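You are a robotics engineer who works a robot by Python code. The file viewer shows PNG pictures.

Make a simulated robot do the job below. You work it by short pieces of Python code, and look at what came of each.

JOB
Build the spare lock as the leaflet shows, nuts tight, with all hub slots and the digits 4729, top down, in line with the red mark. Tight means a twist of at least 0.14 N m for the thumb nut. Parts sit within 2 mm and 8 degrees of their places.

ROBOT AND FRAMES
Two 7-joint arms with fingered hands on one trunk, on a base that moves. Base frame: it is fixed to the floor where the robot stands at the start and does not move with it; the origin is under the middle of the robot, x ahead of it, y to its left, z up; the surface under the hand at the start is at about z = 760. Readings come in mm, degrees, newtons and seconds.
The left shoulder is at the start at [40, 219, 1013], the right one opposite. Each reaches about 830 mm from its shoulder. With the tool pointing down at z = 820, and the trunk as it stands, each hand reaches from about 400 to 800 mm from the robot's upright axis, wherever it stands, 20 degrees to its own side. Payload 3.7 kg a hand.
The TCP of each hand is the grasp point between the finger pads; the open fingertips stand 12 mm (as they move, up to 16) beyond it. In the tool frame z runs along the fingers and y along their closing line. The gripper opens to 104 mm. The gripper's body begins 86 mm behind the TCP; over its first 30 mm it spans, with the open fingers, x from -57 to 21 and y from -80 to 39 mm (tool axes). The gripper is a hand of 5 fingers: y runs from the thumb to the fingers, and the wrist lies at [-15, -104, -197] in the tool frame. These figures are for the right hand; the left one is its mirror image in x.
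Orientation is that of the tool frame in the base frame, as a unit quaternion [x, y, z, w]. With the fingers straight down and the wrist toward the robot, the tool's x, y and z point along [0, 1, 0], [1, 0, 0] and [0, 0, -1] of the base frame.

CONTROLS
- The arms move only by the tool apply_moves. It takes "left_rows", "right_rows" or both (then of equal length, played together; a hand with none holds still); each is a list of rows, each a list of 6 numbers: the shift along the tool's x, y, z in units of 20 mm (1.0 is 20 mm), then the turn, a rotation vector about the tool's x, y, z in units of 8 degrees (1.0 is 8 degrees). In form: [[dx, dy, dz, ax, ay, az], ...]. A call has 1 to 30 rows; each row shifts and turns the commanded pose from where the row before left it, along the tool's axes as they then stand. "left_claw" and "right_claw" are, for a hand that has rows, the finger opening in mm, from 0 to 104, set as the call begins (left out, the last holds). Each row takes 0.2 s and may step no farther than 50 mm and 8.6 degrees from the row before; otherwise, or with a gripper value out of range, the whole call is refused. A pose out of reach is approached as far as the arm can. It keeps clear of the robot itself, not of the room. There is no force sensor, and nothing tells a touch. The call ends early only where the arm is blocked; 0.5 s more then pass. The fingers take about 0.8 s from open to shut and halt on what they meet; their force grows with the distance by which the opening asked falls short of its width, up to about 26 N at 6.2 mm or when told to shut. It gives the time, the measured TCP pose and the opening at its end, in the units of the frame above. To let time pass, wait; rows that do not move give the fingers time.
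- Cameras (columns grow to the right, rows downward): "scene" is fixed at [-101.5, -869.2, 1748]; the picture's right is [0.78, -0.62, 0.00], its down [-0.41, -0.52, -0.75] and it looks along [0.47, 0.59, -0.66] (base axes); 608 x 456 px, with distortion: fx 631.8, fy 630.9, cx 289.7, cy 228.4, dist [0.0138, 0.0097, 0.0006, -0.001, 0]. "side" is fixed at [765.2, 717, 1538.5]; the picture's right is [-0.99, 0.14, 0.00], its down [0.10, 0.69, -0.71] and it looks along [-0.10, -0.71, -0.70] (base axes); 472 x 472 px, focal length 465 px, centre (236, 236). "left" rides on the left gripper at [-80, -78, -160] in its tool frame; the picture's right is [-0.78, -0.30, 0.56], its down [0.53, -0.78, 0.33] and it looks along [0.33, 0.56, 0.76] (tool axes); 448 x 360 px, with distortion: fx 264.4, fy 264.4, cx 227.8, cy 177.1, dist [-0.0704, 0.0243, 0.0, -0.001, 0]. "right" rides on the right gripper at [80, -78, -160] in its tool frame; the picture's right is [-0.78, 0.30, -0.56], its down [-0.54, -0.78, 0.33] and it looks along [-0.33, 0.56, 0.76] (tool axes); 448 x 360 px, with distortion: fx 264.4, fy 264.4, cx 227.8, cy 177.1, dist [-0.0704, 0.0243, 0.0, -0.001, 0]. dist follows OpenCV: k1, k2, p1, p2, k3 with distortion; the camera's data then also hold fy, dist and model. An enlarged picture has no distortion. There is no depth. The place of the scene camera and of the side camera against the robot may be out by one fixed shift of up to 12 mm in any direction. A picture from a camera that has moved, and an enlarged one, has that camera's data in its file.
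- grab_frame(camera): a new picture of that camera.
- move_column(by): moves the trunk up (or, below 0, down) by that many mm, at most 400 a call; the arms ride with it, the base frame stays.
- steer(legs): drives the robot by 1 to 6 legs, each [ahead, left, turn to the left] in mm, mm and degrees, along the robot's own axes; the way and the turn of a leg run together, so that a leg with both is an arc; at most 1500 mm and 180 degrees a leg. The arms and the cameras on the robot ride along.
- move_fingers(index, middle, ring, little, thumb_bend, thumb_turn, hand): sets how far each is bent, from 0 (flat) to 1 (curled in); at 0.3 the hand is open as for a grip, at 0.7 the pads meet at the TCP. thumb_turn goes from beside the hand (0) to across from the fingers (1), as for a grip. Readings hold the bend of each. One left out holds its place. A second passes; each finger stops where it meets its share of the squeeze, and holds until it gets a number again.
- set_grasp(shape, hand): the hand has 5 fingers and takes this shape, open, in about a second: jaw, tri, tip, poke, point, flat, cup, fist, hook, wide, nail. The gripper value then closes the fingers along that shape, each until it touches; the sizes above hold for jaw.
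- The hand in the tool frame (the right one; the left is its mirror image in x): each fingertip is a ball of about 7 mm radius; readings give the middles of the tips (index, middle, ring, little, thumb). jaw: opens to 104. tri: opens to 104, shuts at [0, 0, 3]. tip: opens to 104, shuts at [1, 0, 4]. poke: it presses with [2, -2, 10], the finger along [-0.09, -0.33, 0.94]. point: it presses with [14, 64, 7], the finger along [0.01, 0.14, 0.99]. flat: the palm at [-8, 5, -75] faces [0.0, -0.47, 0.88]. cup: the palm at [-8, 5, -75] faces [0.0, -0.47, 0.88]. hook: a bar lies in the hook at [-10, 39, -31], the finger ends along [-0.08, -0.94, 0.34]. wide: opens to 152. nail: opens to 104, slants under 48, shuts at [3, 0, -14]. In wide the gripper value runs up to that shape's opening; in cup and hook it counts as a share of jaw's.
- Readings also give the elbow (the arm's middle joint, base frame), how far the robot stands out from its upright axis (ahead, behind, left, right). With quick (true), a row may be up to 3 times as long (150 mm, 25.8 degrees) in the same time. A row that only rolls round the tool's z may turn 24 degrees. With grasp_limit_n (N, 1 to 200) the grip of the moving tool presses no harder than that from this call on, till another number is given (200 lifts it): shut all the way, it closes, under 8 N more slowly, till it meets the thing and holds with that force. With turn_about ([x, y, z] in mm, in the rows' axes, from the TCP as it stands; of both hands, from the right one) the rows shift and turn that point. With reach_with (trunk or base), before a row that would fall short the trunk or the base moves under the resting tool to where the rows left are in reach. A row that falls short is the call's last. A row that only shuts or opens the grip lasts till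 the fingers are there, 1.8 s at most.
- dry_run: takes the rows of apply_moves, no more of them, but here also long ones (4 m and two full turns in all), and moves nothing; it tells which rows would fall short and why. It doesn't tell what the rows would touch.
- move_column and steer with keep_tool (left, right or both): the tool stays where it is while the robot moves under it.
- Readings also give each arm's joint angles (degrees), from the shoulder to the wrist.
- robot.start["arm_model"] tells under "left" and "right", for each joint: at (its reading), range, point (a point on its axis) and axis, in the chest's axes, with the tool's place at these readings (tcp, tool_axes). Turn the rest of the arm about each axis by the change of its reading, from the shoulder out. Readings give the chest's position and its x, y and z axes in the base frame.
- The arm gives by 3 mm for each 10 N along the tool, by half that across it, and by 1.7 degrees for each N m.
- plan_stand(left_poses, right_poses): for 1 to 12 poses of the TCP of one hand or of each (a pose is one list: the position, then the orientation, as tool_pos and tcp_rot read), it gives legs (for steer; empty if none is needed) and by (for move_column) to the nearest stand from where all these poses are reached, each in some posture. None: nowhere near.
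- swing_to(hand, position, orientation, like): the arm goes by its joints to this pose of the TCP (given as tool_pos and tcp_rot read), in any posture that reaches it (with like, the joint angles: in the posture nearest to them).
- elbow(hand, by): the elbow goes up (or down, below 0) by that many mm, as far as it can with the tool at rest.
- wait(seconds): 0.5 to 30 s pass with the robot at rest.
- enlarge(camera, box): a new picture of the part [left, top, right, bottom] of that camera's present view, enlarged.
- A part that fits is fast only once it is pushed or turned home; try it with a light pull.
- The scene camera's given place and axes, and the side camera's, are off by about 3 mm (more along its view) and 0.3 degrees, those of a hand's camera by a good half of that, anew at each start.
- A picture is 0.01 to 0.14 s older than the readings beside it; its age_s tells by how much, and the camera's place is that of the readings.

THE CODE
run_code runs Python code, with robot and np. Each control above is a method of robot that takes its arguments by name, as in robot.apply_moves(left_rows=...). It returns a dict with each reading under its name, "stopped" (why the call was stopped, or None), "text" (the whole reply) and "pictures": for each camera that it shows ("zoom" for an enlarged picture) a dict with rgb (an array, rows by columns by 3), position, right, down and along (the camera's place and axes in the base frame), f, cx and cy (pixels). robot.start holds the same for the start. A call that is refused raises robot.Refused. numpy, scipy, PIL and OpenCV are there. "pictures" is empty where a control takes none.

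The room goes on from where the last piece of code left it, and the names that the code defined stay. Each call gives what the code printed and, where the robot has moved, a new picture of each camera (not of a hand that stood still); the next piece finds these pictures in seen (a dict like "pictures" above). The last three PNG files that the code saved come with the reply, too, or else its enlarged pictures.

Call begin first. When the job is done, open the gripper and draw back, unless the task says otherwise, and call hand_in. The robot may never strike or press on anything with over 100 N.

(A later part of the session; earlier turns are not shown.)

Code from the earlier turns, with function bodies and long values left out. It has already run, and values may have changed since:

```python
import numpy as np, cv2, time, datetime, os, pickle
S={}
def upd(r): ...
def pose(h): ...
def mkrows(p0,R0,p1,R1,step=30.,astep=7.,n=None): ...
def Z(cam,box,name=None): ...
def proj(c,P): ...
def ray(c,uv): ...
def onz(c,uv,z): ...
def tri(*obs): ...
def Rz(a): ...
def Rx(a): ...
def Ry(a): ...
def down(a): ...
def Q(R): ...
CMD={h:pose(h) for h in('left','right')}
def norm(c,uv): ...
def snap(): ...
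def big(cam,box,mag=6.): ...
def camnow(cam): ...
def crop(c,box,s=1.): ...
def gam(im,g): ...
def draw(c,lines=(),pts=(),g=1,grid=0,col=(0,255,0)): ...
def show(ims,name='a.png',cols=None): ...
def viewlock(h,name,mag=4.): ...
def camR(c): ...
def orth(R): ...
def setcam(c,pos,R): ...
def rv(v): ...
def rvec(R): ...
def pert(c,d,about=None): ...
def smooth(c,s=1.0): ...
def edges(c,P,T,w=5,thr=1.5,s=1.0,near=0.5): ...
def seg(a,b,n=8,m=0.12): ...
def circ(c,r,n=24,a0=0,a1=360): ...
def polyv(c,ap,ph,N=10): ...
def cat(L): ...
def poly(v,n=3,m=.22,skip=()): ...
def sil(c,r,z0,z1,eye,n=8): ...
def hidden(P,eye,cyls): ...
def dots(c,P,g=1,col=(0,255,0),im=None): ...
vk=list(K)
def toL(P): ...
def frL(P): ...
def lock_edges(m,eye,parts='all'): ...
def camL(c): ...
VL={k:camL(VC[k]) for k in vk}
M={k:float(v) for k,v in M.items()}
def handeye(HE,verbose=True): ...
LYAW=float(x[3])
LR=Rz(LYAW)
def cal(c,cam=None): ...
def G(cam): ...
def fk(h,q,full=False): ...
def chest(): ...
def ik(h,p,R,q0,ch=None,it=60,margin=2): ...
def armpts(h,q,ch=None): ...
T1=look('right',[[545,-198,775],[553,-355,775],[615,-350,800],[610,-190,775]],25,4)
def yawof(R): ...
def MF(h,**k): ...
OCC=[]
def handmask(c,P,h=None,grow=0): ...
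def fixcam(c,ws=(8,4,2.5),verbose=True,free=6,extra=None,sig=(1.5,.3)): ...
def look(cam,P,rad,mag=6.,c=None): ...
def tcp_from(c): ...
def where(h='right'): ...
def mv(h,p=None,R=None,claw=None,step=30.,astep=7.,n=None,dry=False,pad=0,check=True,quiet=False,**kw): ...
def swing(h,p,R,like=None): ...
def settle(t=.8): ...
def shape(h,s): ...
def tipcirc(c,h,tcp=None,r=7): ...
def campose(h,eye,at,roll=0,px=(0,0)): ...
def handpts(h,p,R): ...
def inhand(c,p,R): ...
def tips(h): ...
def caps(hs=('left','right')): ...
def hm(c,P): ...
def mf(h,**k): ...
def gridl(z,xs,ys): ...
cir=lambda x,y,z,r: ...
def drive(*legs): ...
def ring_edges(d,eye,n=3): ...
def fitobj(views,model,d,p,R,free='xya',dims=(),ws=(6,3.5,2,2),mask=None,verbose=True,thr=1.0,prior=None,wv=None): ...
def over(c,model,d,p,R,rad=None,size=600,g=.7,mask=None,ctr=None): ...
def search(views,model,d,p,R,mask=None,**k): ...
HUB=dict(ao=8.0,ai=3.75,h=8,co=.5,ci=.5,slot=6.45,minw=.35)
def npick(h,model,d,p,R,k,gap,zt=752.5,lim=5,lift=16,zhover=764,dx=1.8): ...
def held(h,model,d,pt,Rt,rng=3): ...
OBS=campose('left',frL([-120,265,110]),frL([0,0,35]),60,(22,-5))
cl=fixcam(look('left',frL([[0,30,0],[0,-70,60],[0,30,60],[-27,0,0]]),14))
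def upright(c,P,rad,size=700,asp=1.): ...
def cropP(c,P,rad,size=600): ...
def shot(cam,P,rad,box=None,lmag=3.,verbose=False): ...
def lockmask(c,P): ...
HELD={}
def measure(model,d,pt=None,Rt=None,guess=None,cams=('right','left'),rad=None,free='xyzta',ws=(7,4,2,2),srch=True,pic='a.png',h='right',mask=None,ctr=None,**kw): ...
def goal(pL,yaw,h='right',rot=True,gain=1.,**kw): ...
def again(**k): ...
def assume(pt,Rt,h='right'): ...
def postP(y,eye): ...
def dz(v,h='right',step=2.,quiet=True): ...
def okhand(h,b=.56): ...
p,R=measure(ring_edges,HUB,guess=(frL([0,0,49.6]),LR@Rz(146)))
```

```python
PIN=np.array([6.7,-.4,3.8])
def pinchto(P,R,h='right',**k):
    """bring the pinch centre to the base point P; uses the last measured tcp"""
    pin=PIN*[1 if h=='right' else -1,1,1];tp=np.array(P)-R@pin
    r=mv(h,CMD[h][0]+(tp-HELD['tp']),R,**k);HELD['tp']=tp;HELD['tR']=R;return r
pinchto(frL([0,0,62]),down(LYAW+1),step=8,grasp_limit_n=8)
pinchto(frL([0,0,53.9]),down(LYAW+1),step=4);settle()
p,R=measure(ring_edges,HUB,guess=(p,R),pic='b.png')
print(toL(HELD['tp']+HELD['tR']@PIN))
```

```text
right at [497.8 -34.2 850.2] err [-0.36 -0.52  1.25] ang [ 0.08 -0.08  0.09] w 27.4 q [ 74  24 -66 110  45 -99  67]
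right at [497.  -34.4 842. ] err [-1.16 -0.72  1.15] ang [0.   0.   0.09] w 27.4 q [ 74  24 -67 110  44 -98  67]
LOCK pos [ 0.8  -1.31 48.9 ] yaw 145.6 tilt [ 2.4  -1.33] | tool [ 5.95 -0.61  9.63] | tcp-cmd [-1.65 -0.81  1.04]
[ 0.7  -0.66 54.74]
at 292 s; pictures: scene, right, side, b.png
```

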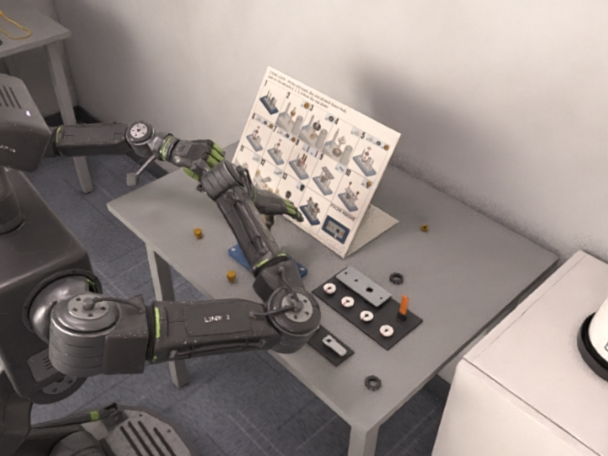

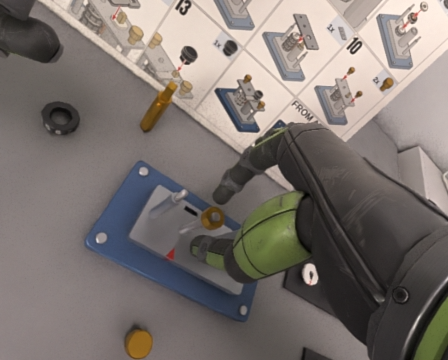

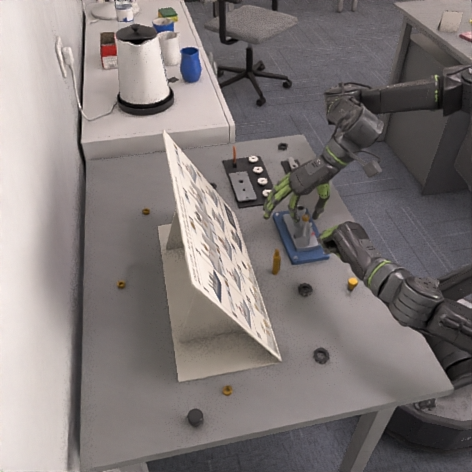

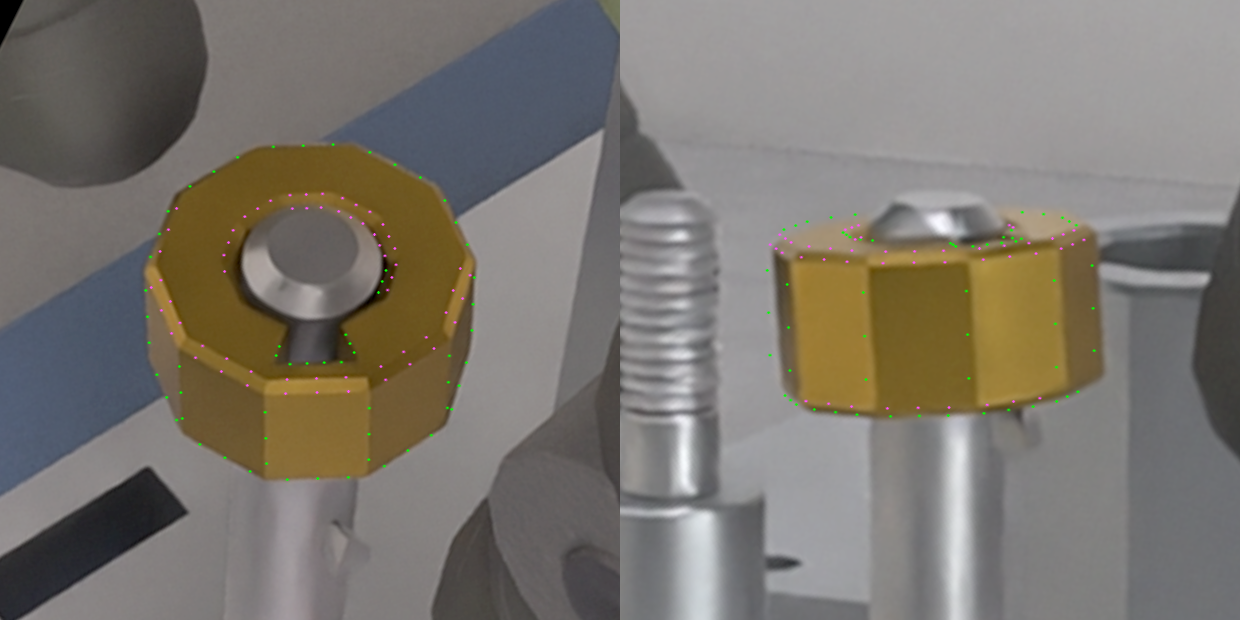

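```python
cf=HELD['vs'][0]['lockpic'];c0=G('right');print(cf['position']-c0['position'],rvec(camR(cf)@camR(c0).T))
k=crop(cf,[0,0,cf['rgb'].shape[1],cf['rgb'].shape[0]],2.2)
show(dots(k,cf['fixP'],g=.8))
```

```text
[-10.41  -4.55  -2.78] [ 1.31 -2.69  0.35]
at 292 s; pictures: a.png
```

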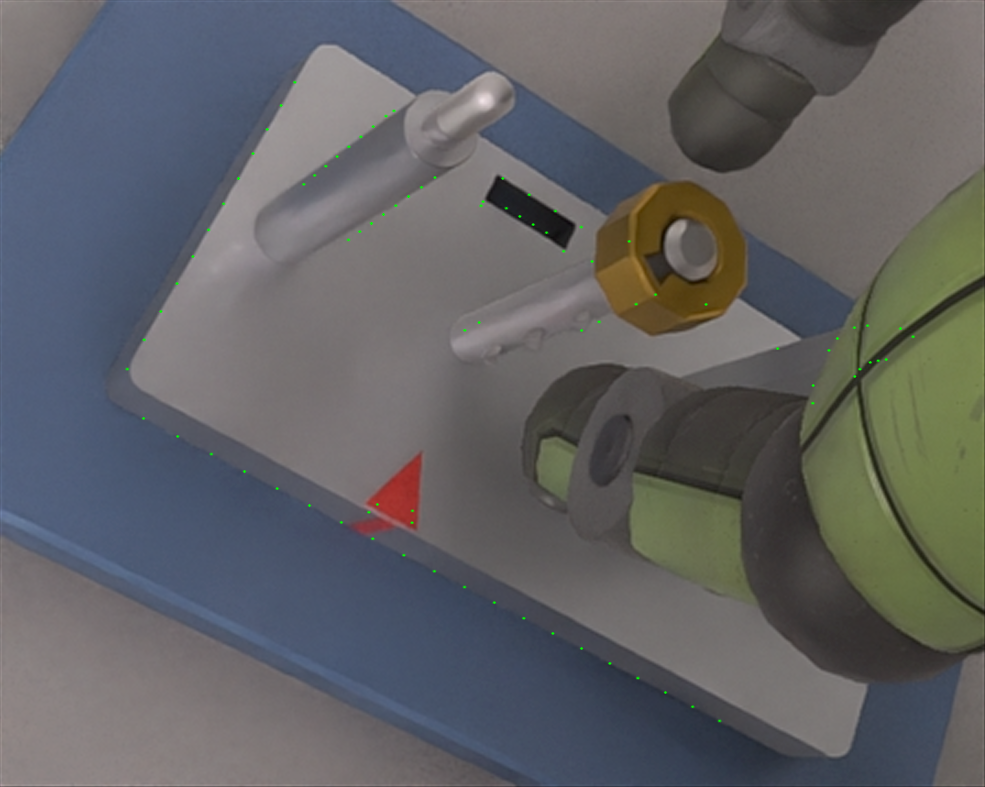

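```python
h11=r'''
def arc_far(c,r,z,eye,n=10,span=65):
    a=np.degrees(np.arctan2(c[1]-eye[1],c[0]-eye[0]));return circ([c[0],c[1],z],r,n,a-span,a+span)
def lock_edges(m,eye):
    L=[];V=[]
    def add(s,v=True):L.append(s);V.append(np.broadcast_to(v,len(s[0])))
    bx,by0,by1=m['bx'],m['by0'],m['by1']
    for z in(0,m['bz']):
        add(seg([bx,by0,z],[bx,by1,z],24,.04),z==0 or eye[0]>bx+40);add(seg([-bx,by0,z],[-bx,by1,z],24,.04),z==0 or eye[0]<-bx-40)
        add(seg([-bx,by0,z],[bx,by0,z],12,.08),z==0 or eye[1]<by0-40);add(seg([-bx,by1,z],[bx,by1,z],12,.08),z==0 or eye[1]>by1+40)
    add(poly(np.array([[m['t0'],0,.2],[-26.2,4.1,.2],[-26.2,-4.1,.2],[m['t0'],0,.2]]),5,.2,skip=(1,)))
    add(poly(np.array([[m['s0'],-m['sw'],0],[m['s1'],-m['sw'],0],[m['s1'],m['sw'],0],[m['s0'],m['sw'],0],[m['s0'],-m['sw'],0]]),4,.25))
    add(sil([0,0],m['rs'],3,56,eye,12));add(circ([0,0,m['sh']],m['shr'],12))
    for y in(30,-70):
        add(sil([0,y],m['rp'],3,48,eye,12));add(circ([0,y,m['ph']],m['rp']-.1,20));add(sil([0,y],m['rst'],55,62,eye,4));add(arc_far([0,y],m['rst']-.1,m['sth'],eye,7))
    add(poly(polyv([0,-38,m['th']],m['ti'],180),3,skip=(0,1,9)))
    add(poly(polyv([0,-38,m['th']-.4],m['to'],180),3))
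    for x in(-35,35):
        for y in(55,-95):add(circ([x,y,m['sz']],m['sr'],14))
    P,T=cat(L);v=np.concatenate(V)
    cy=[(0,0,3.3,0,58),(0,30,4.2,0,49.7),(0,-70,4.2,0,49.7),(0,-38,11.3,0,49.2),(0,30,2.25,50,63),(0,-70,2.25,50,63)]
    # behind the block
    t=(0-P[:,2])/(eye[2]-P[:,2]);q=P+(eye-P)*t[:,None];v=v&~((P[:,2]<-1)&(abs(q[:,0])<bx)&(q[:,1]>by0)&(q[:,1]<by1))
    return P,T,cy,v
def irls(fun,x0,nprior,scale,it=4):
    x=np.array(x0,float)
    for i in range(it):
        r=fun(x);w=1/np.sqrt(1+(r/scale)**2)
        if nprior:w[-nprior:]=1
        J=np.array([(fun(x+1e-3*e)-r)/1e-3 for e in np.eye(len(x))]).T
        x=x-np.linalg.lstsq(J*w[:,None],r*w,rcond=None)[0]
    return x,fun(x)
def fixcam(c,ws=(3,2,2),verbose=True,sig=(2.,.15),extra=None,rng=4.5):
    cl=setcam(c,toL(c['position']),LR.T@orth(camR(c)));c0=cl;A=np.array([0,0,30.])
    P,T,cy,v=lock_edges(M,cl['position']);v=v&~hidden(P,cl['position'],cy+OCC)&handmask(c,frL(P),grow=1)
    if EXTRA is not None:v&=EXTRA(P,cl['position'])
    H,W=c['rgb'].shape[:2];u=proj(cl,P);v&=(u[:,0]>5)&(u[:,1]>5)&(u[:,0]<W-5)&(u[:,1]<H-5);P,T=P[v],T[v]
    im=smooth(c,1.3);gx,gy=cv2.Sobel(im,cv2.CV_32F,1,0)/8,cv2.Sobel(im,cv2.CV_32F,0,1)/8
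    al=A-cl['position'];al/=np.linalg.norm(al);e1=np.cross(al,[0,0,1.]);e1/=np.linalg.norm(e1);e2=np.cross(al,e1)
    u=proj(cl,P);t=proj(cl,P+.05*T)-u;t/=np.linalg.norm(t,axis=1)[:,None]
    Js=[(proj(cl,P-e*.1)-u)/.1 for e in(e1,e2,al)];g=np.arange(-rng,rng+.01,.3)
    D=np.array([[a,b,z] for a in g for b in g for z in(-2,0,2)])
    q=(u[None]+np.einsum('nk,kpi->npi',D,np.array(Js))).astype(np.float32)
    X=cv2.remap(gx,q[...,0],q[...,1],cv2.INTER_LINEAR);Y=cv2.remap(gy,q[...,0],q[...,1],cv2.INTER_LINEAR)
    sc=np.sqrt(np.minimum(np.linalg.norm(-X*t[None,:,1,None]+Y*t[None,:,0,None],axis=2),8)).mean(1)
    d=D[sc.argmax()];tot=np.r_[d[0]*e1+d[1]*e2+d[2]*al,0,0,0]
    for w in ws:
        cl=pert(c0,tot,A);u,n,wt=edges(cl,P,T,w=w,thr=1.);k=wt>0;Pk,u,n,wt=P[k],u[k],n[k],wt[k]
        res=lambda d:np.r_[((proj(pert(c0,d,A),Pk)-u)*n).sum(1)*wt,d/np.array([sig[0]]*3+[sig[1]]*3)*.6]
        tot,r=irls(res,tot,6,.5)
    cl=pert(c0,tot,A);inl=np.mean(abs(r)<.8)
    if verbose or inl<.7 or len(Pk)<50 or abs(tot[3:]).max()>.5:print(c.get('cam'),'fix',tot,'n',len(Pk),'med %.2f'%np.median(abs(r)),'in %.2f'%inl)
    o=setcam(c,frL(cl['position']),LR@camR(cl));o['fixP']=frL(Pk);return o
EXTRA=None
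'''
open('h11.py','w').write(h11);exec(h11)
M.update(bz=-12,sh=59,shr=2.5,ph=50.2,rst=2.45,sth=63.4)
lp=HELD['vs'][1];VL['O']=camL(fixcam(cl));
mk=['bx','by0','by1','bz','t0','s0','s1','sw','rs','sh','shr','rp','ph','rst','sth','th','ti','to','sz','sr'];vk2=vk+['O']
for it,w in enumerate((2.5,2,2)):
    obs={}
    for k in vk2:
        c=VL[k];P,T,cy,v=lock_edges(M,c['position']);u,n,wt=edges(c,P,T,w=w,thr=1);wt=wt*v*~hidden(P,c['position'],cy);obs[k]=(u,n,wt)
    def res(x):
        m=dict(M);m.update(zip(mk,x[:len(mk)]));o=[]
        for j,k in enumerate(vk2):
            d=x[len(mk)+6*j:len(mk)+6*j+6];c=pert(VL[k],d,[0,-20,10]);P=lock_edges(m,VL[k]['position'])[0];u,n,wt=obs[k]
            o.append((((proj(c,P)-u)*n).sum(1)*wt)[wt>0])
        return np.concatenate(o)
    x,r=irls(res,np.r_[[M[k] for k in mk],np.zeros(6*len(vk2))],0,.5,3)
    M.update(zip(mk,map(float,x[:len(mk)])))
    for j,k in enumerate(vk2): VL[k]=pert(VL[k],x[len(mk)+6*j:len(mk)+6*j+6],[0,-20,10])
    print(np.median(abs(r)),{k:round(M[k],2) for k in mk})
FIX={n:(frL(VL[k]['position']),LR@camR(VL[k])) for n,k in(('scene','sc'),('side','sd'))}
p,R=measure(ring_edges,HUB,guess=(frL([-.4,0,49.1]),R));print(toL(HELD['tp']+HELD['tR']@PIN))
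```

```text
left fix [-0.1   0.23  0.09 -0.01  0.01  0.01] n 270 med 0.28 in 0.76
0.21633595145705115 {'bx': 27.05, 'by0': -79.08, 'by1': 39.03, 'bz': -11.85, 't0': -17.08, 's0': 18.85, 's1': 23.22, 'sw': 7.17, 'rs': 3.48, 'sh': 59.55, 'shr': 2.33, 'rp': 4.46, 'ph': 50.39, 'rst': 2.45, 'sth': 63.57, 'th': 50.14, 'ti': 7.21, 'to': 11.76, 'sz': -10.86, 'sr': 4.4}
0.20863634043094867 {'bx': 27.06, 'by0': -79.08, 'by1': 39.05, 'bz': -11.85, 't0': -17.06, 's0': 18.85, 's1': 23.23, 'sw': 7.17, 'rs': 3.48, 'sh': 59.64, 'shr': 2.31, 'rp': 4.47, 'ph': 50.43, 'rst': 2.46, 'sth': 63.64, 'th': 50.13, 'ti': 7.21, 'to': 11.78, 'sz': -10.83, 'sr': 4.41}
0.2057020952604301 {'bx': 27.06, 'by0': -79.09, 'by1': 39.05, 'bz': -11.85, 't0': -17.08, 's0': 18.84, 's1': 23.23, 'sw': 7.17, 'rs': 3.48, 'sh': 59.64, 'shr': 2.31, 'rp': 4.47, 'ph': 50.43, 'rst': 2.47, 'sth': 63.67, 'th': 50.12, 'ti': 7.21, 'to': 11.78, 'sz': -10.82, 'sr': 4.41}
LOCK pos [-0.32 -0.2  49.31] yaw 145.1 tilt [ 4.51 -0.65] | tool [ 6.24 -0.84  9.04] | tcp-cmd [-2.19  0.16  0.95]
[ 0.1   0.28 54.55]
at 292 s; pictures: a.png
```

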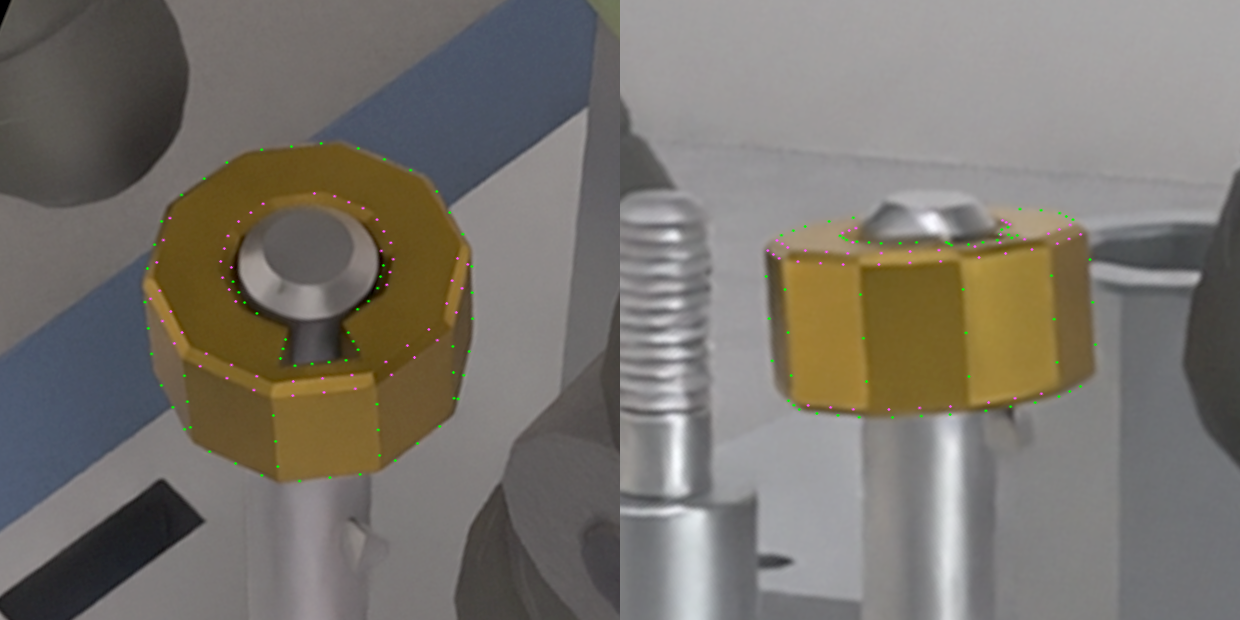

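```python
for b in(.63,.645,.655):
    mf('right',index=b,thumb_bend=b,thumb_turn=.95);tips('right')
settle(.5)
p,R=measure(ring_edges,HUB,guess=(p,R))
```

```text
w 19.5 index [5.8, 15.8, 3.5] thumb [7.3, -17.9, 4.1] bend [0.63, 0.14, 0.14, 0.15, 0.64, 0.97]
w 17.1 index [6.9, 15.0, 4.5] thumb [6.7, -17.0, 4.0] bend [0.64, 0.14, 0.14, 0.15, 0.65, 0.97]
w 14.6 index [5.6, 14.6, 4.0] thumb [7.3, -15.6, 4.3] bend [0.65, 0.14, 0.14, 0.15, 0.65, 0.97]
LOCK pos [-0.35 -0.14 49.53] yaw 143.1 tilt [ 2.22 -2.44] | tool [ 6.26 -1.12  8.9 ] | tcp-cmd [-1.94  0.21  1.03]
at 295 s; pictures: scene, right, side, a.png
```

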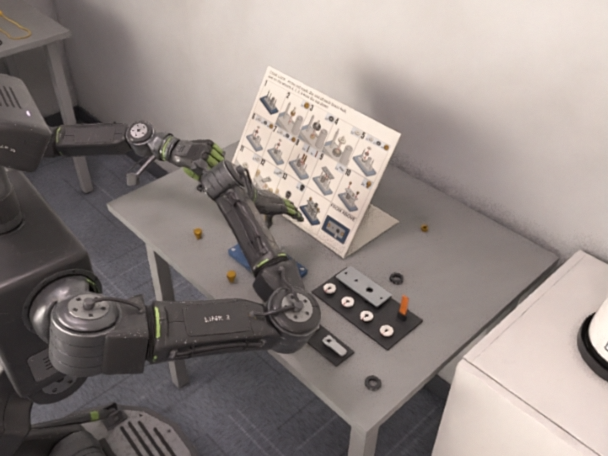

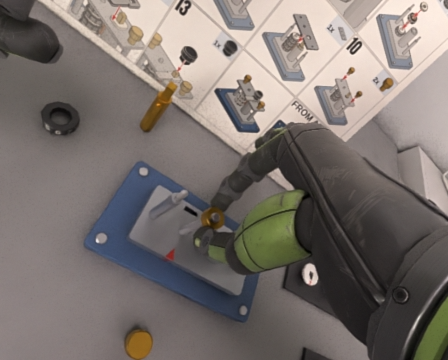

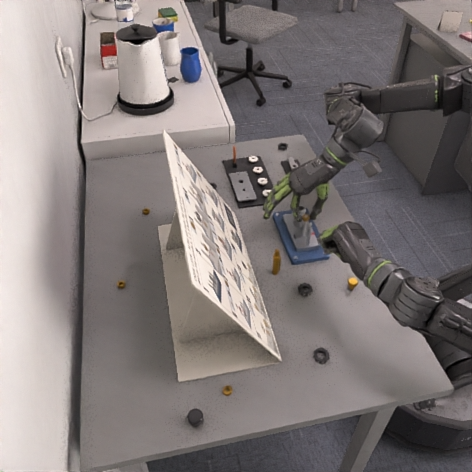

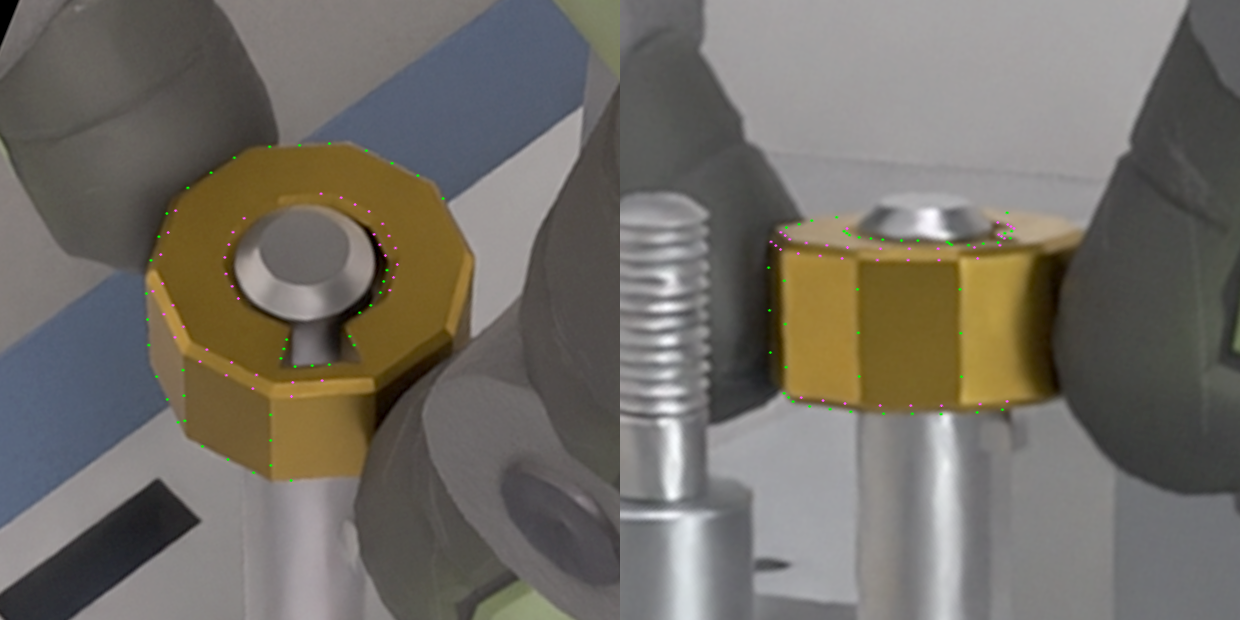

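```python
def path(h,wps,claw=None,check=False,**kw):
    p0,R0=CMD[h];rows=[]
    for p,R in wps:
        rows+=mkrows(p0,R0,np.array(p,float),R,n=1);p0,R0=np.array(p,float),R
    if check:
        r=robot.dry_run(**{h+'_rows':rows[:30]})
        if 'every row is in reach' not in r['text']:raise RuntimeError(r['text'])
    for i in range(0,len(rows),30):
        a={h+'_rows':rows[i:i+30]}
        if claw is not None and i==0:a[h+'_claw']=float(claw)
        r=upd(robot.apply_moves(**a,**kw))
        if r['stopped']:CMD[h]=pose(h);raise RuntimeError(r['stopped'])
    CMD[h]=(p0,R0);e=pose(h)[0]-p0
    if np.linalg.norm(e)>9:CMD[h]=pose(h);raise RuntimeError('short '+str(e))
    return r
def spin(a,P=None,h='right',dzz=0,astep=5.,**kw):
    """turn about the upright axis through the (true) point P"""
    cp,cR=CMD[h];P=HELD['p'] if P is None else np.array(P,float);Pc=P+(cp-HELD['tp']);n=max(1,int(np.ceil(abs(a)/astep)))
    r=path(h,[(Pc+Rz(a*i/n)@(cp-Pc)+[0,0,dzz*i/n],Rz(a*i/n)@cR) for i in range(1,n+1)],check=abs(a)>10,**kw)
    D=Rz(a);HELD.update(p=P+D@(HELD['p']-P)+[0,0,dzz],tp=P+D@(HELD['tp']-P)+[0,0,dzz],R=D@HELD['R'],tR=D@HELD['tR']);return r
mf('right',index=.658,thumb_bend=.668,thumb_turn=.95);tips('right')
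dz(1.0)
spin(37,frL([0,0,50]));settle()
again();tips('right')
```

```text
w 17.5 index [6.2, 14.9, 4.2] thumb [6.5, -18.7, 3.5] bend [0.64, 0.14, 0.14, 0.15, 0.64, 0.97]
LOCK pos [ 0.52 -0.   47.68] yaw 185.5 tilt [0.44 0.24] | tool [ 5.87  0.34 10.55] | tcp-cmd [-2.56 -0.08 -0.18]
w 12.8 index [6.6, 14.5, 4.3] thumb [6.0, -14.2, 4.1] bend [0.64, 0.14, 0.14, 0.15, 0.68, 0.98]
at 300 s; pictures: scene, right, side, a.png
```

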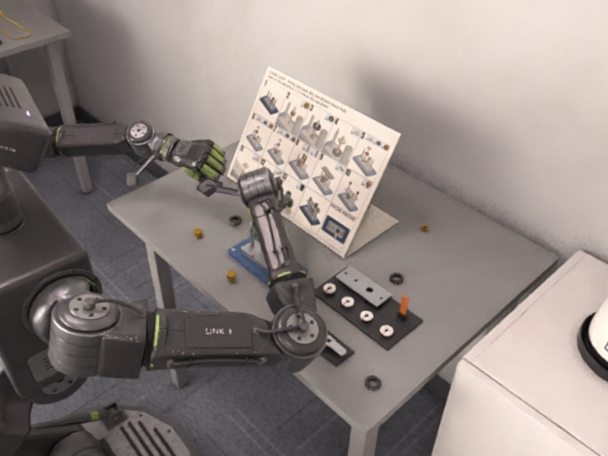

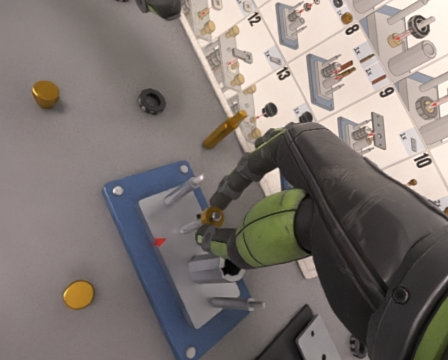

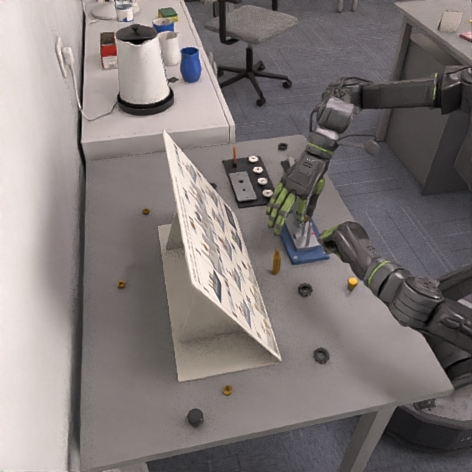

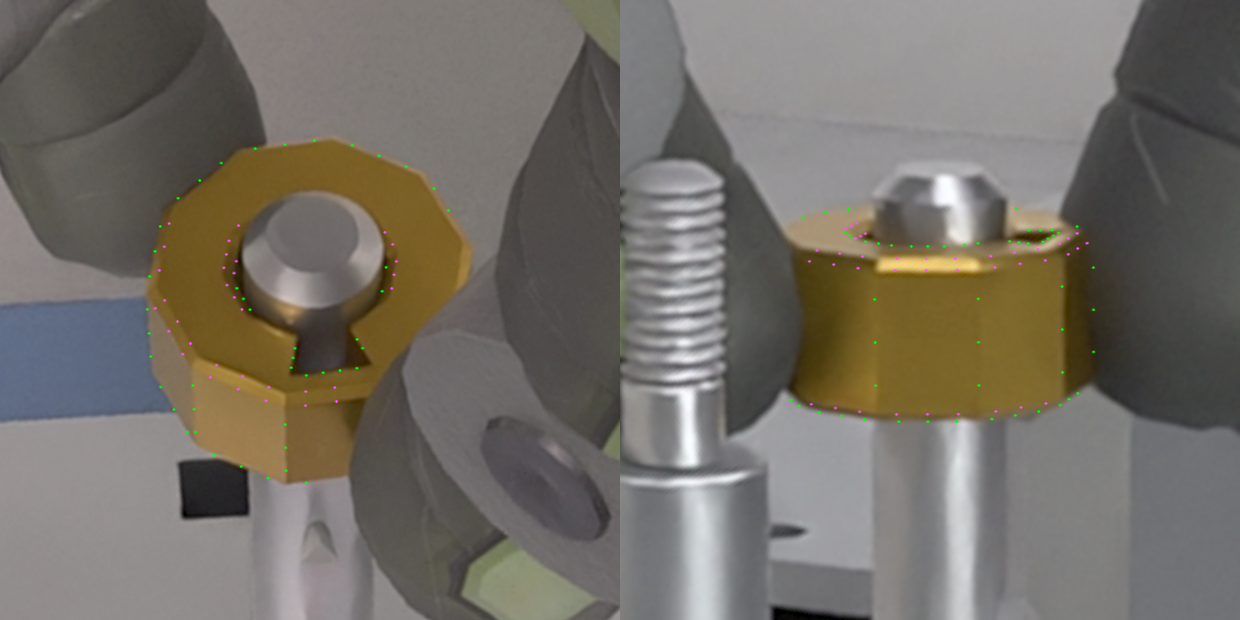

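```python
goal([0.2,0,46],180,step=2);settle(.5)
dz(-16,step=2.5);settle()
again();tips('right')
```

```text
right at [500.4 -31.5 839.6] err [-0.43  0.51 -0.57] ang [0.18 0.24 0.44] w 14.8 q [ 71  30 -63 107  59 -79  32]
LOCK pos [ 3.53  1.2  30.63] yaw 170.1 tilt [ 0.45 -1.61] | tool [ 5.6   2.88 10.54] | tcp-cmd [-1.51 -0.    0.4 ]
w 13.0 index [6.1, 14.2, 3.6] thumb [7.9, -14.1, 2.4] bend [0.65, 0.14, 0.14, 0.15, 0.66, 0.97]
at 304 s; pictures: scene, right, side, a.png
```

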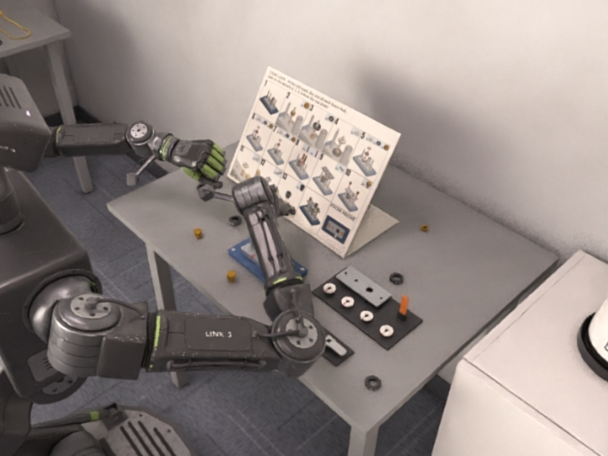

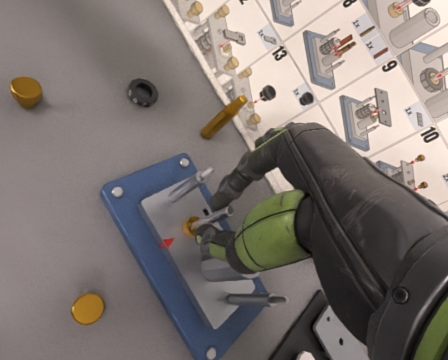

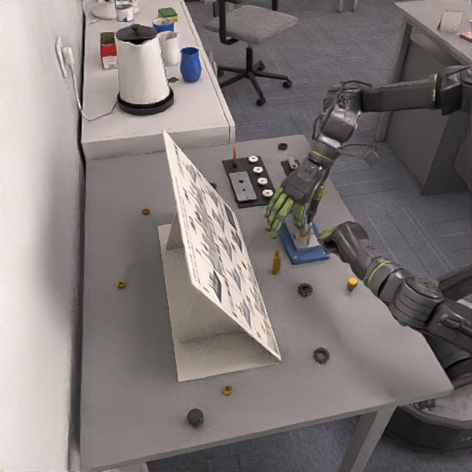

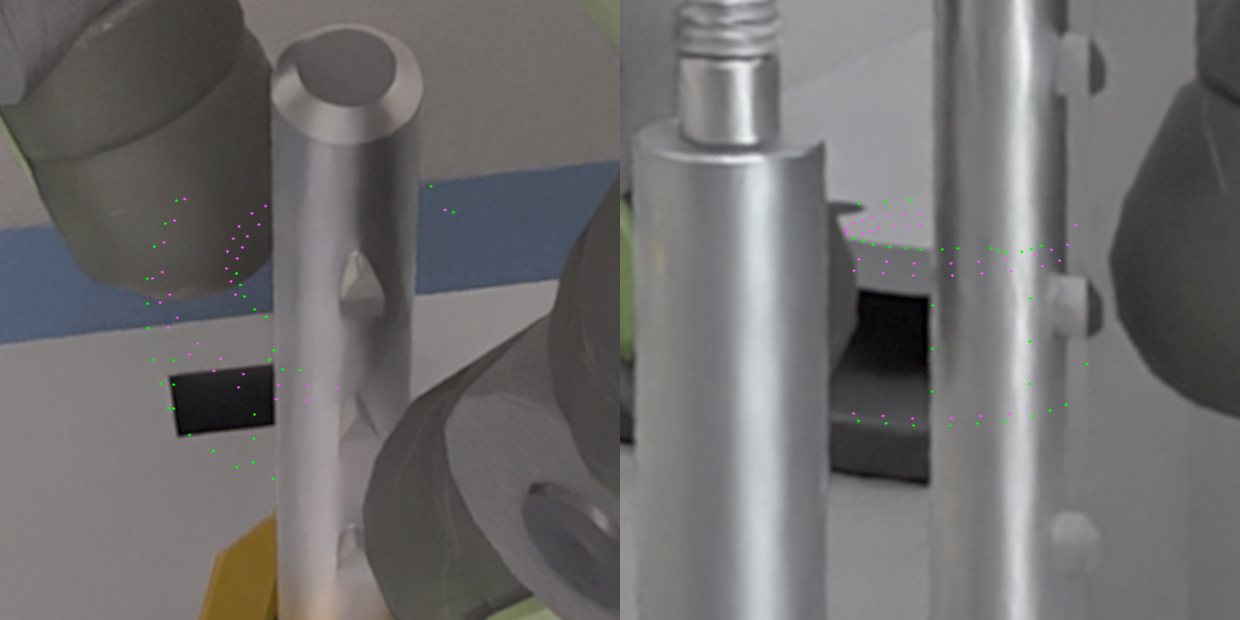

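```python
mf('right',index=.58,thumb_bend=.58,thumb_turn=.95)
dz(45,step=10);settle()
p,R=measure(ring_edges,HUB,guess=(frL([0,0,0]),LR@Rz(180)))
```

```text
LOCK pos [ 0.45 -0.31 -0.18] yaw 177.4 tilt [-0.34 -0.19] | tool [ 6.08 -1.52 85.77] | tcp-cmd [-1.09 -0.01 -0.15]
at 308 s; pictures: scene, right, side, a.png
```

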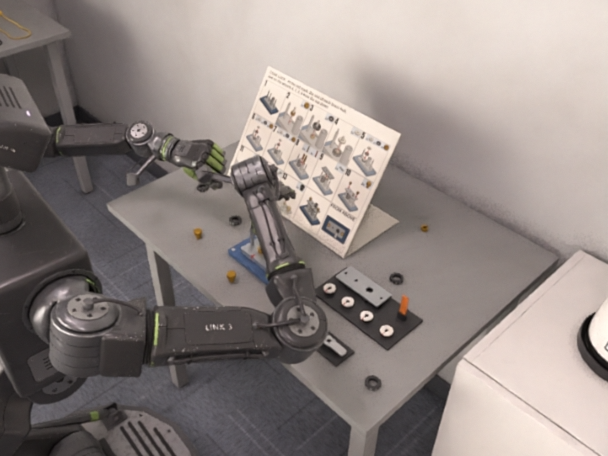

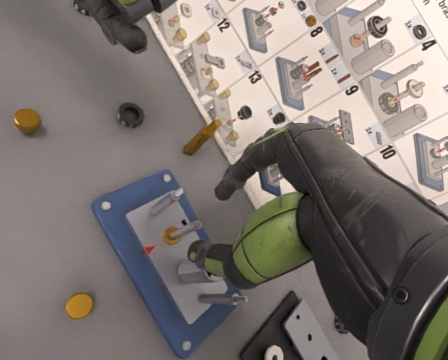

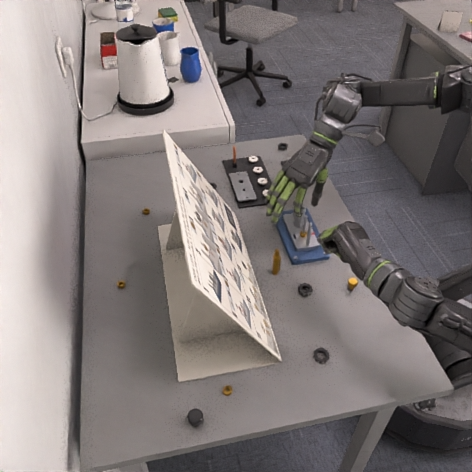

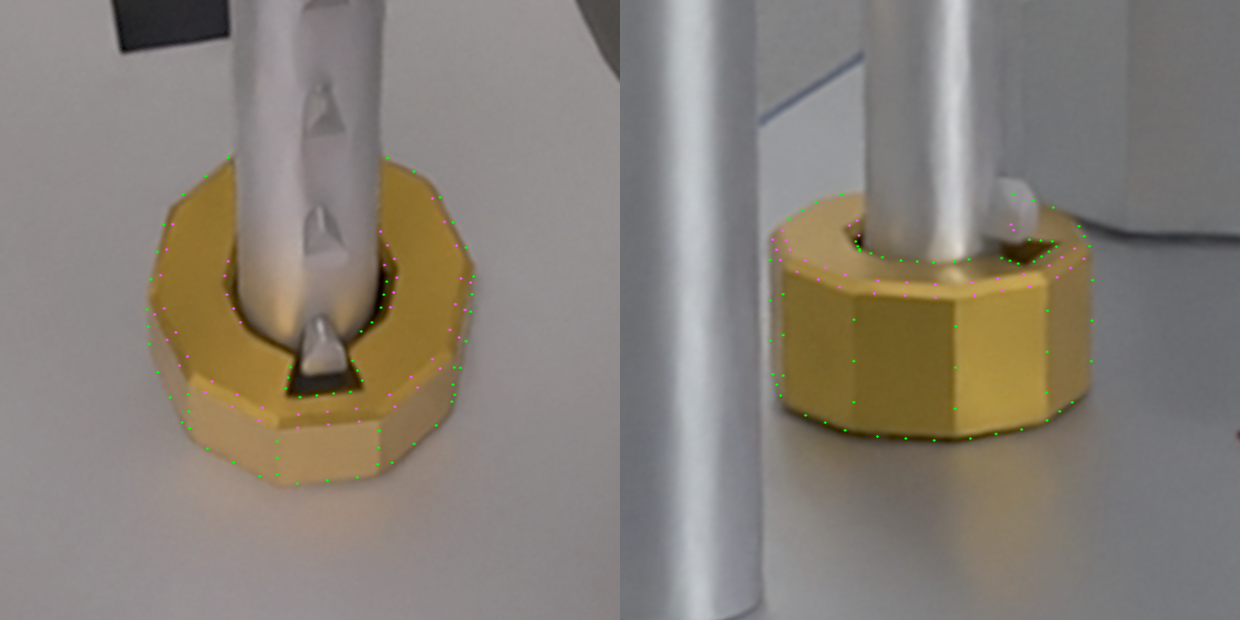

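```python
for n,u,z in[('tray back L',(241,61),764),('tray back R',(753,496),764),('cover BL',(280,60),777),('cover BR',(592,330),777),('cover FR',(514,427),777),('cover FL',(163,141),777),('strip top',(760,412),822),('strip foot',(676,475),778)]:
    print(n,onz(T1,u,z))
sd=G('side');k=look('side',[615,-290,780],70,4)
dz(25,step=15)
mv('right',[560,-200,900],down(50))
shape('right','nail');mv('right',claw=39,grasp_limit_n=200)
mv('right',[675,-267,860],down(69),dry=True)
mv('right',[675,-267,753],down(69),dry=True)
mv('right',[675,-267,753],down(33),dry=True)
show(draw(k,grid=50))
```

```text
tray back L [ 625.38 -168.97  764.  ]
tray back R [ 641.15 -377.77  764.  ]
cover BL [ 625.2  -180.02  777.  ]
cover BR [ 633.57 -297.44  777.  ]
cover FR [ 584.47 -300.24  777.  ]
cover FL [ 576.66 -183.58  777.  ]
strip top [ 616.14 -348.47  822.  ]
strip foot [ 612.64 -347.96  778.  ]
right at [ 560.2 -199.5  898.8] err [ 0.2  0.5 -1.2] ang [0.04 0.11 0.01] w 36.0 q [ 74  43 -50  86  84 -82 -13]
right at [ 558.9 -196.8  898.7] err [-1.1  3.2 -1.3] ang [0.08 0.22 0.01] w 36.3 q [ 74  43 -50  86  84 -82 -13]
right hand would fall short: row 5 (row 5: the arm is stretched; short by 14.0 mm and 2.0 degrees; no clear posture reaches the last pose from here; it does with the base 100.0 mm ahead and 0.0 to the left; it does with the tool turned by [12.0, -27.0, 0.0] degrees about the base axes; with reach_with the robot looks for a place from which the rows are in reach)
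right hand would fall short: row 7 (row 7: the arm is stretched; short by 19.0 mm and 2.0 degrees; no clear posture reaches the last pose from here; it does with the base 100.0 mm ahead and 0.0 to the left; it does with the tool turned by [-11.0, -28.0, 0.0] degrees about the base axes; with reach_with the robot looks for a place from which the rows are in reach)
every row is in reach
at 313 s; pictures: scene, right, side, a.png
```

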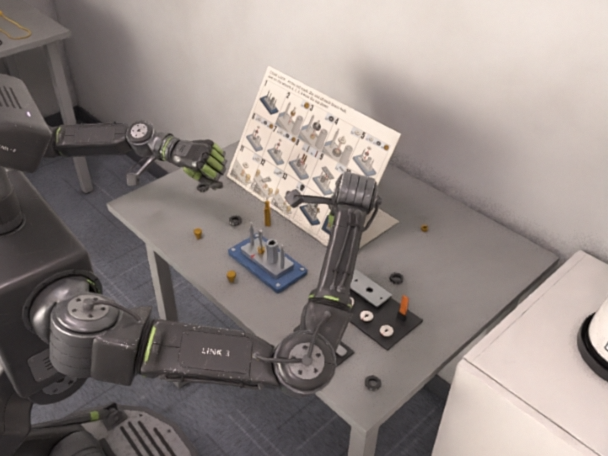

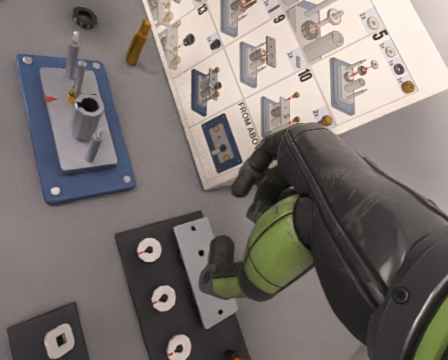

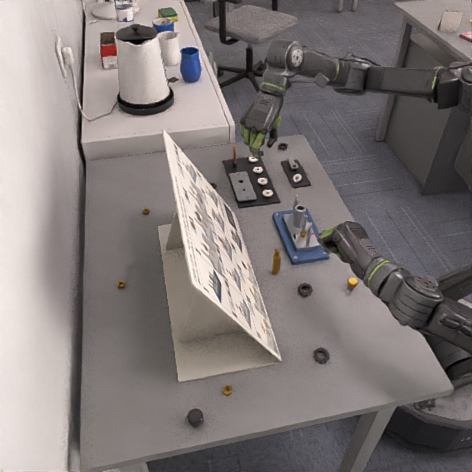

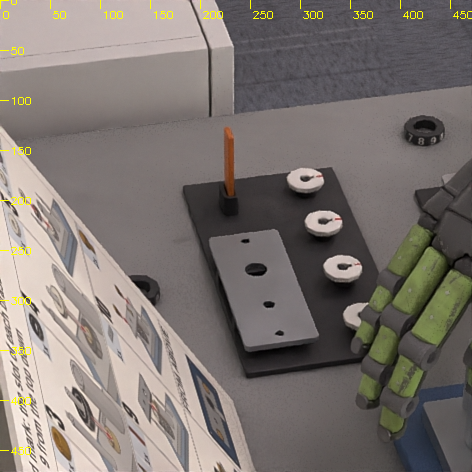

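```python
LPARK=(OBS[0]+[-70,110,110],OBS[1])
mv('left',*LPARK)
mv('right',[520,-250,900],down(55))
drive([100,0,0])
mv('right',[675,-267,850],down(69))
mv('right',[675,-267,800],down(69));settle()
WH=dict(ao=14.38,ai=8.22,h=8.0,co=.5,ci=.6,vcrease=False)
c=look('right',[675,-267,765],24)
p,R=search([c],ring_edges,WH,np.array([675,-267,760.3]),Rz(177),rng=8,step=.8,yaws=np.arange(-18,18,3.))
p,R,d=fitobj([c],ring_edges,WH,p,R,'xya')
def digits(c,p,R,rad=22,size=620):
    u=cropP(c,p+R@[0,0,4],rad,size);im=over(u,ring_edges,WH,p,R)
    for k in range(10):
        n=R@[np.cos(k*np.pi/5),np.sin(k*np.pi/5),0]
        if (c['position']-p)@n>20:
            q=proj(u,p+n*17-R@[0,0,2]);cv2.putText(im,str(k),(int(q[0])-8,int(q[1])+12),0,.9,(255,255,0),2)
    return im
show(digits(c,p,R))
```

```text
left at [438.1 219.4 993.9] err [-1.06  1.08  1.88] ang [-0.08 -0.12  0.  ] w 0.0 q [ 46  86 -37 116 160 -38 -93]
right at [ 519.1 -250.7  900.3] err [-0.9 -0.7  0.3] ang [-0.03 -0.11  0.2 ] w 38.2 q [ 71  52 -45  92  92 -85 -21]
base [101.2, -1.9, -0.2] stands [581.0, 419.0, 601.0, 538.0] chest [103.5, 0.3, 1013.0] L [537.4, 219.2, 993.4] R [620.1, -250.1, 901.1]
right at [ 674.9 -267.6  849.9] err [-0.1 -0.6 -0.1] ang [-0.23  0.04 -0.09] w 38.2 q [ 72  42 -47  67  94 -88 -49]
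right at [ 673.3 -267.5  801.7] err [-1.7 -0.5  1.7] ang [-0.2   0.15 -0.09] w 38.2 q [ 66  43 -47  68  92 -83 -52]
p [ 674.6 -262.8  760.3] yaw -178.7 tilt [0. 0.] {} med 0.35 n [28] in 0.74 sd [0.07 0.05 1.33]
at 321 s; pictures: scene, right, left, side, a.png
```

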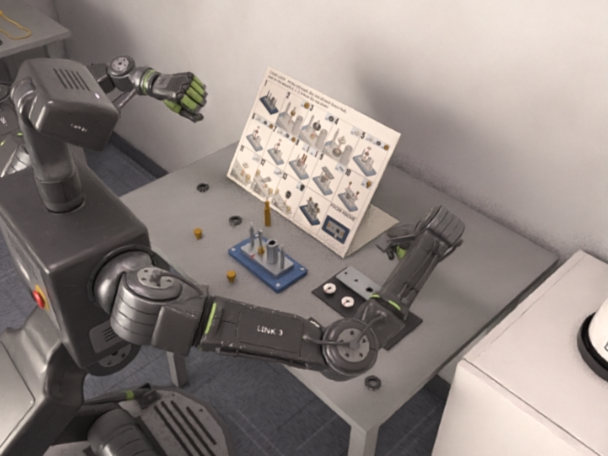

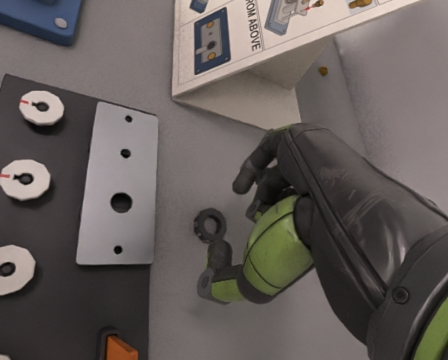

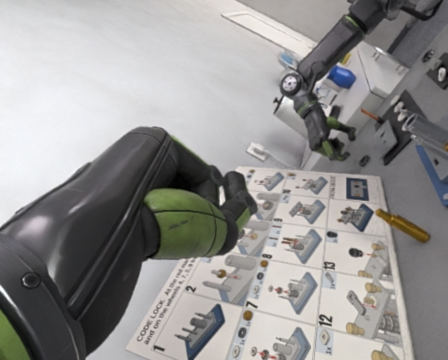

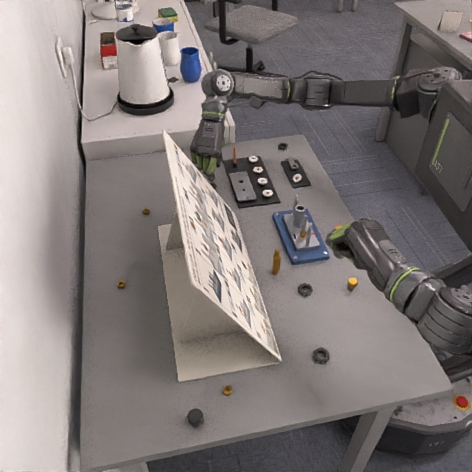

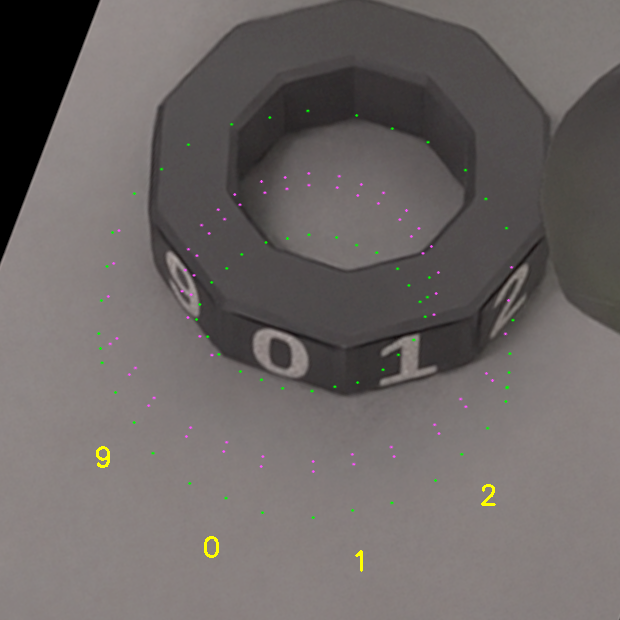

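```python
p=onz(cropP(c,p+R@[0,0,4],22,620),(352,165),768.3);p[2]=760.3;print(p)
c=look('right',p+[0,0,4],22)
p,R=search([c],ring_edges,WH,p,Rz(180),rng=2,yaws=np.arange(-18,18,3.))
p,R,d=fitobj([c],ring_edges,WH,p,R,'xya')
show(digits(c,p,R))
```

```text
[ 684.6  -261.35  760.3 ]
p [ 684.94 -261.21  760.3 ] yaw -173.9 tilt [0. 0.] {} med 0.42 n [110] in 0.73 sd [0.02 0.02 0.45]
at 321 s; pictures: a.png
```

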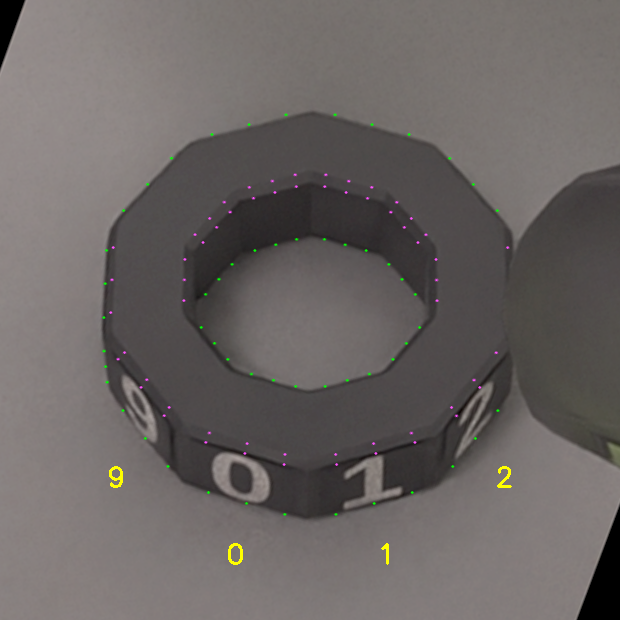

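```python
c1,(c2,p2,R2,ptW,RtW)=npick('right',ring_edges,WH,p,R,-108,39)
show([draw(cropP(c1,p+[0,0,4],22,620),g=.7),digits(c2,p2,R2)])
```

```text
p [ 684.13 -260.07  760.53] yaw -174.3 tilt [0. 0.] {} med 0.48 n [110] in 0.77 sd [0.12 0.08 0.23 0.51]
off [  0.3   -1.   -15.84]
right at [ 686.6 -260.7  752.9] err [-0.5   1.39  0.4 ] ang [-0.2   0.25  0.05] w 38.7 q [ 66  36 -48  55  93 -85 -68]
w 38.3 index [2.8, 25.7, -13.9] thumb [1.6, -27.0, -14.9] bend [0.67, 0.93, 0.95, 0.96, 0.44, 1.0]
w 24.4 index [2.4, 19.3, -13.6] thumb [2.0, -20.6, -15.8] bend [0.72, 1.0, 1.0, 1.0, 0.5, 1.0]
w 23.3 index [2.1, 18.9, -13.4] thumb [2.0, -20.6, -15.8] bend [0.71, 1.0, 1.0, 1.0, 0.5, 1.0]
p [ 684.95 -261.49  773.02] yaw -173.2 tilt [-0.16  0.93] {} med 0.34 n [99] in 0.75 sd [0.16 0.11 0.25 0.27 0.19 0.44]
in tool: origin [ 1.47 -0.7  -5.53] axis tilt [-0.6  -0.59] yaw vs tool 109.0
at 329 s; pictures: scene, right, side, a.png
```

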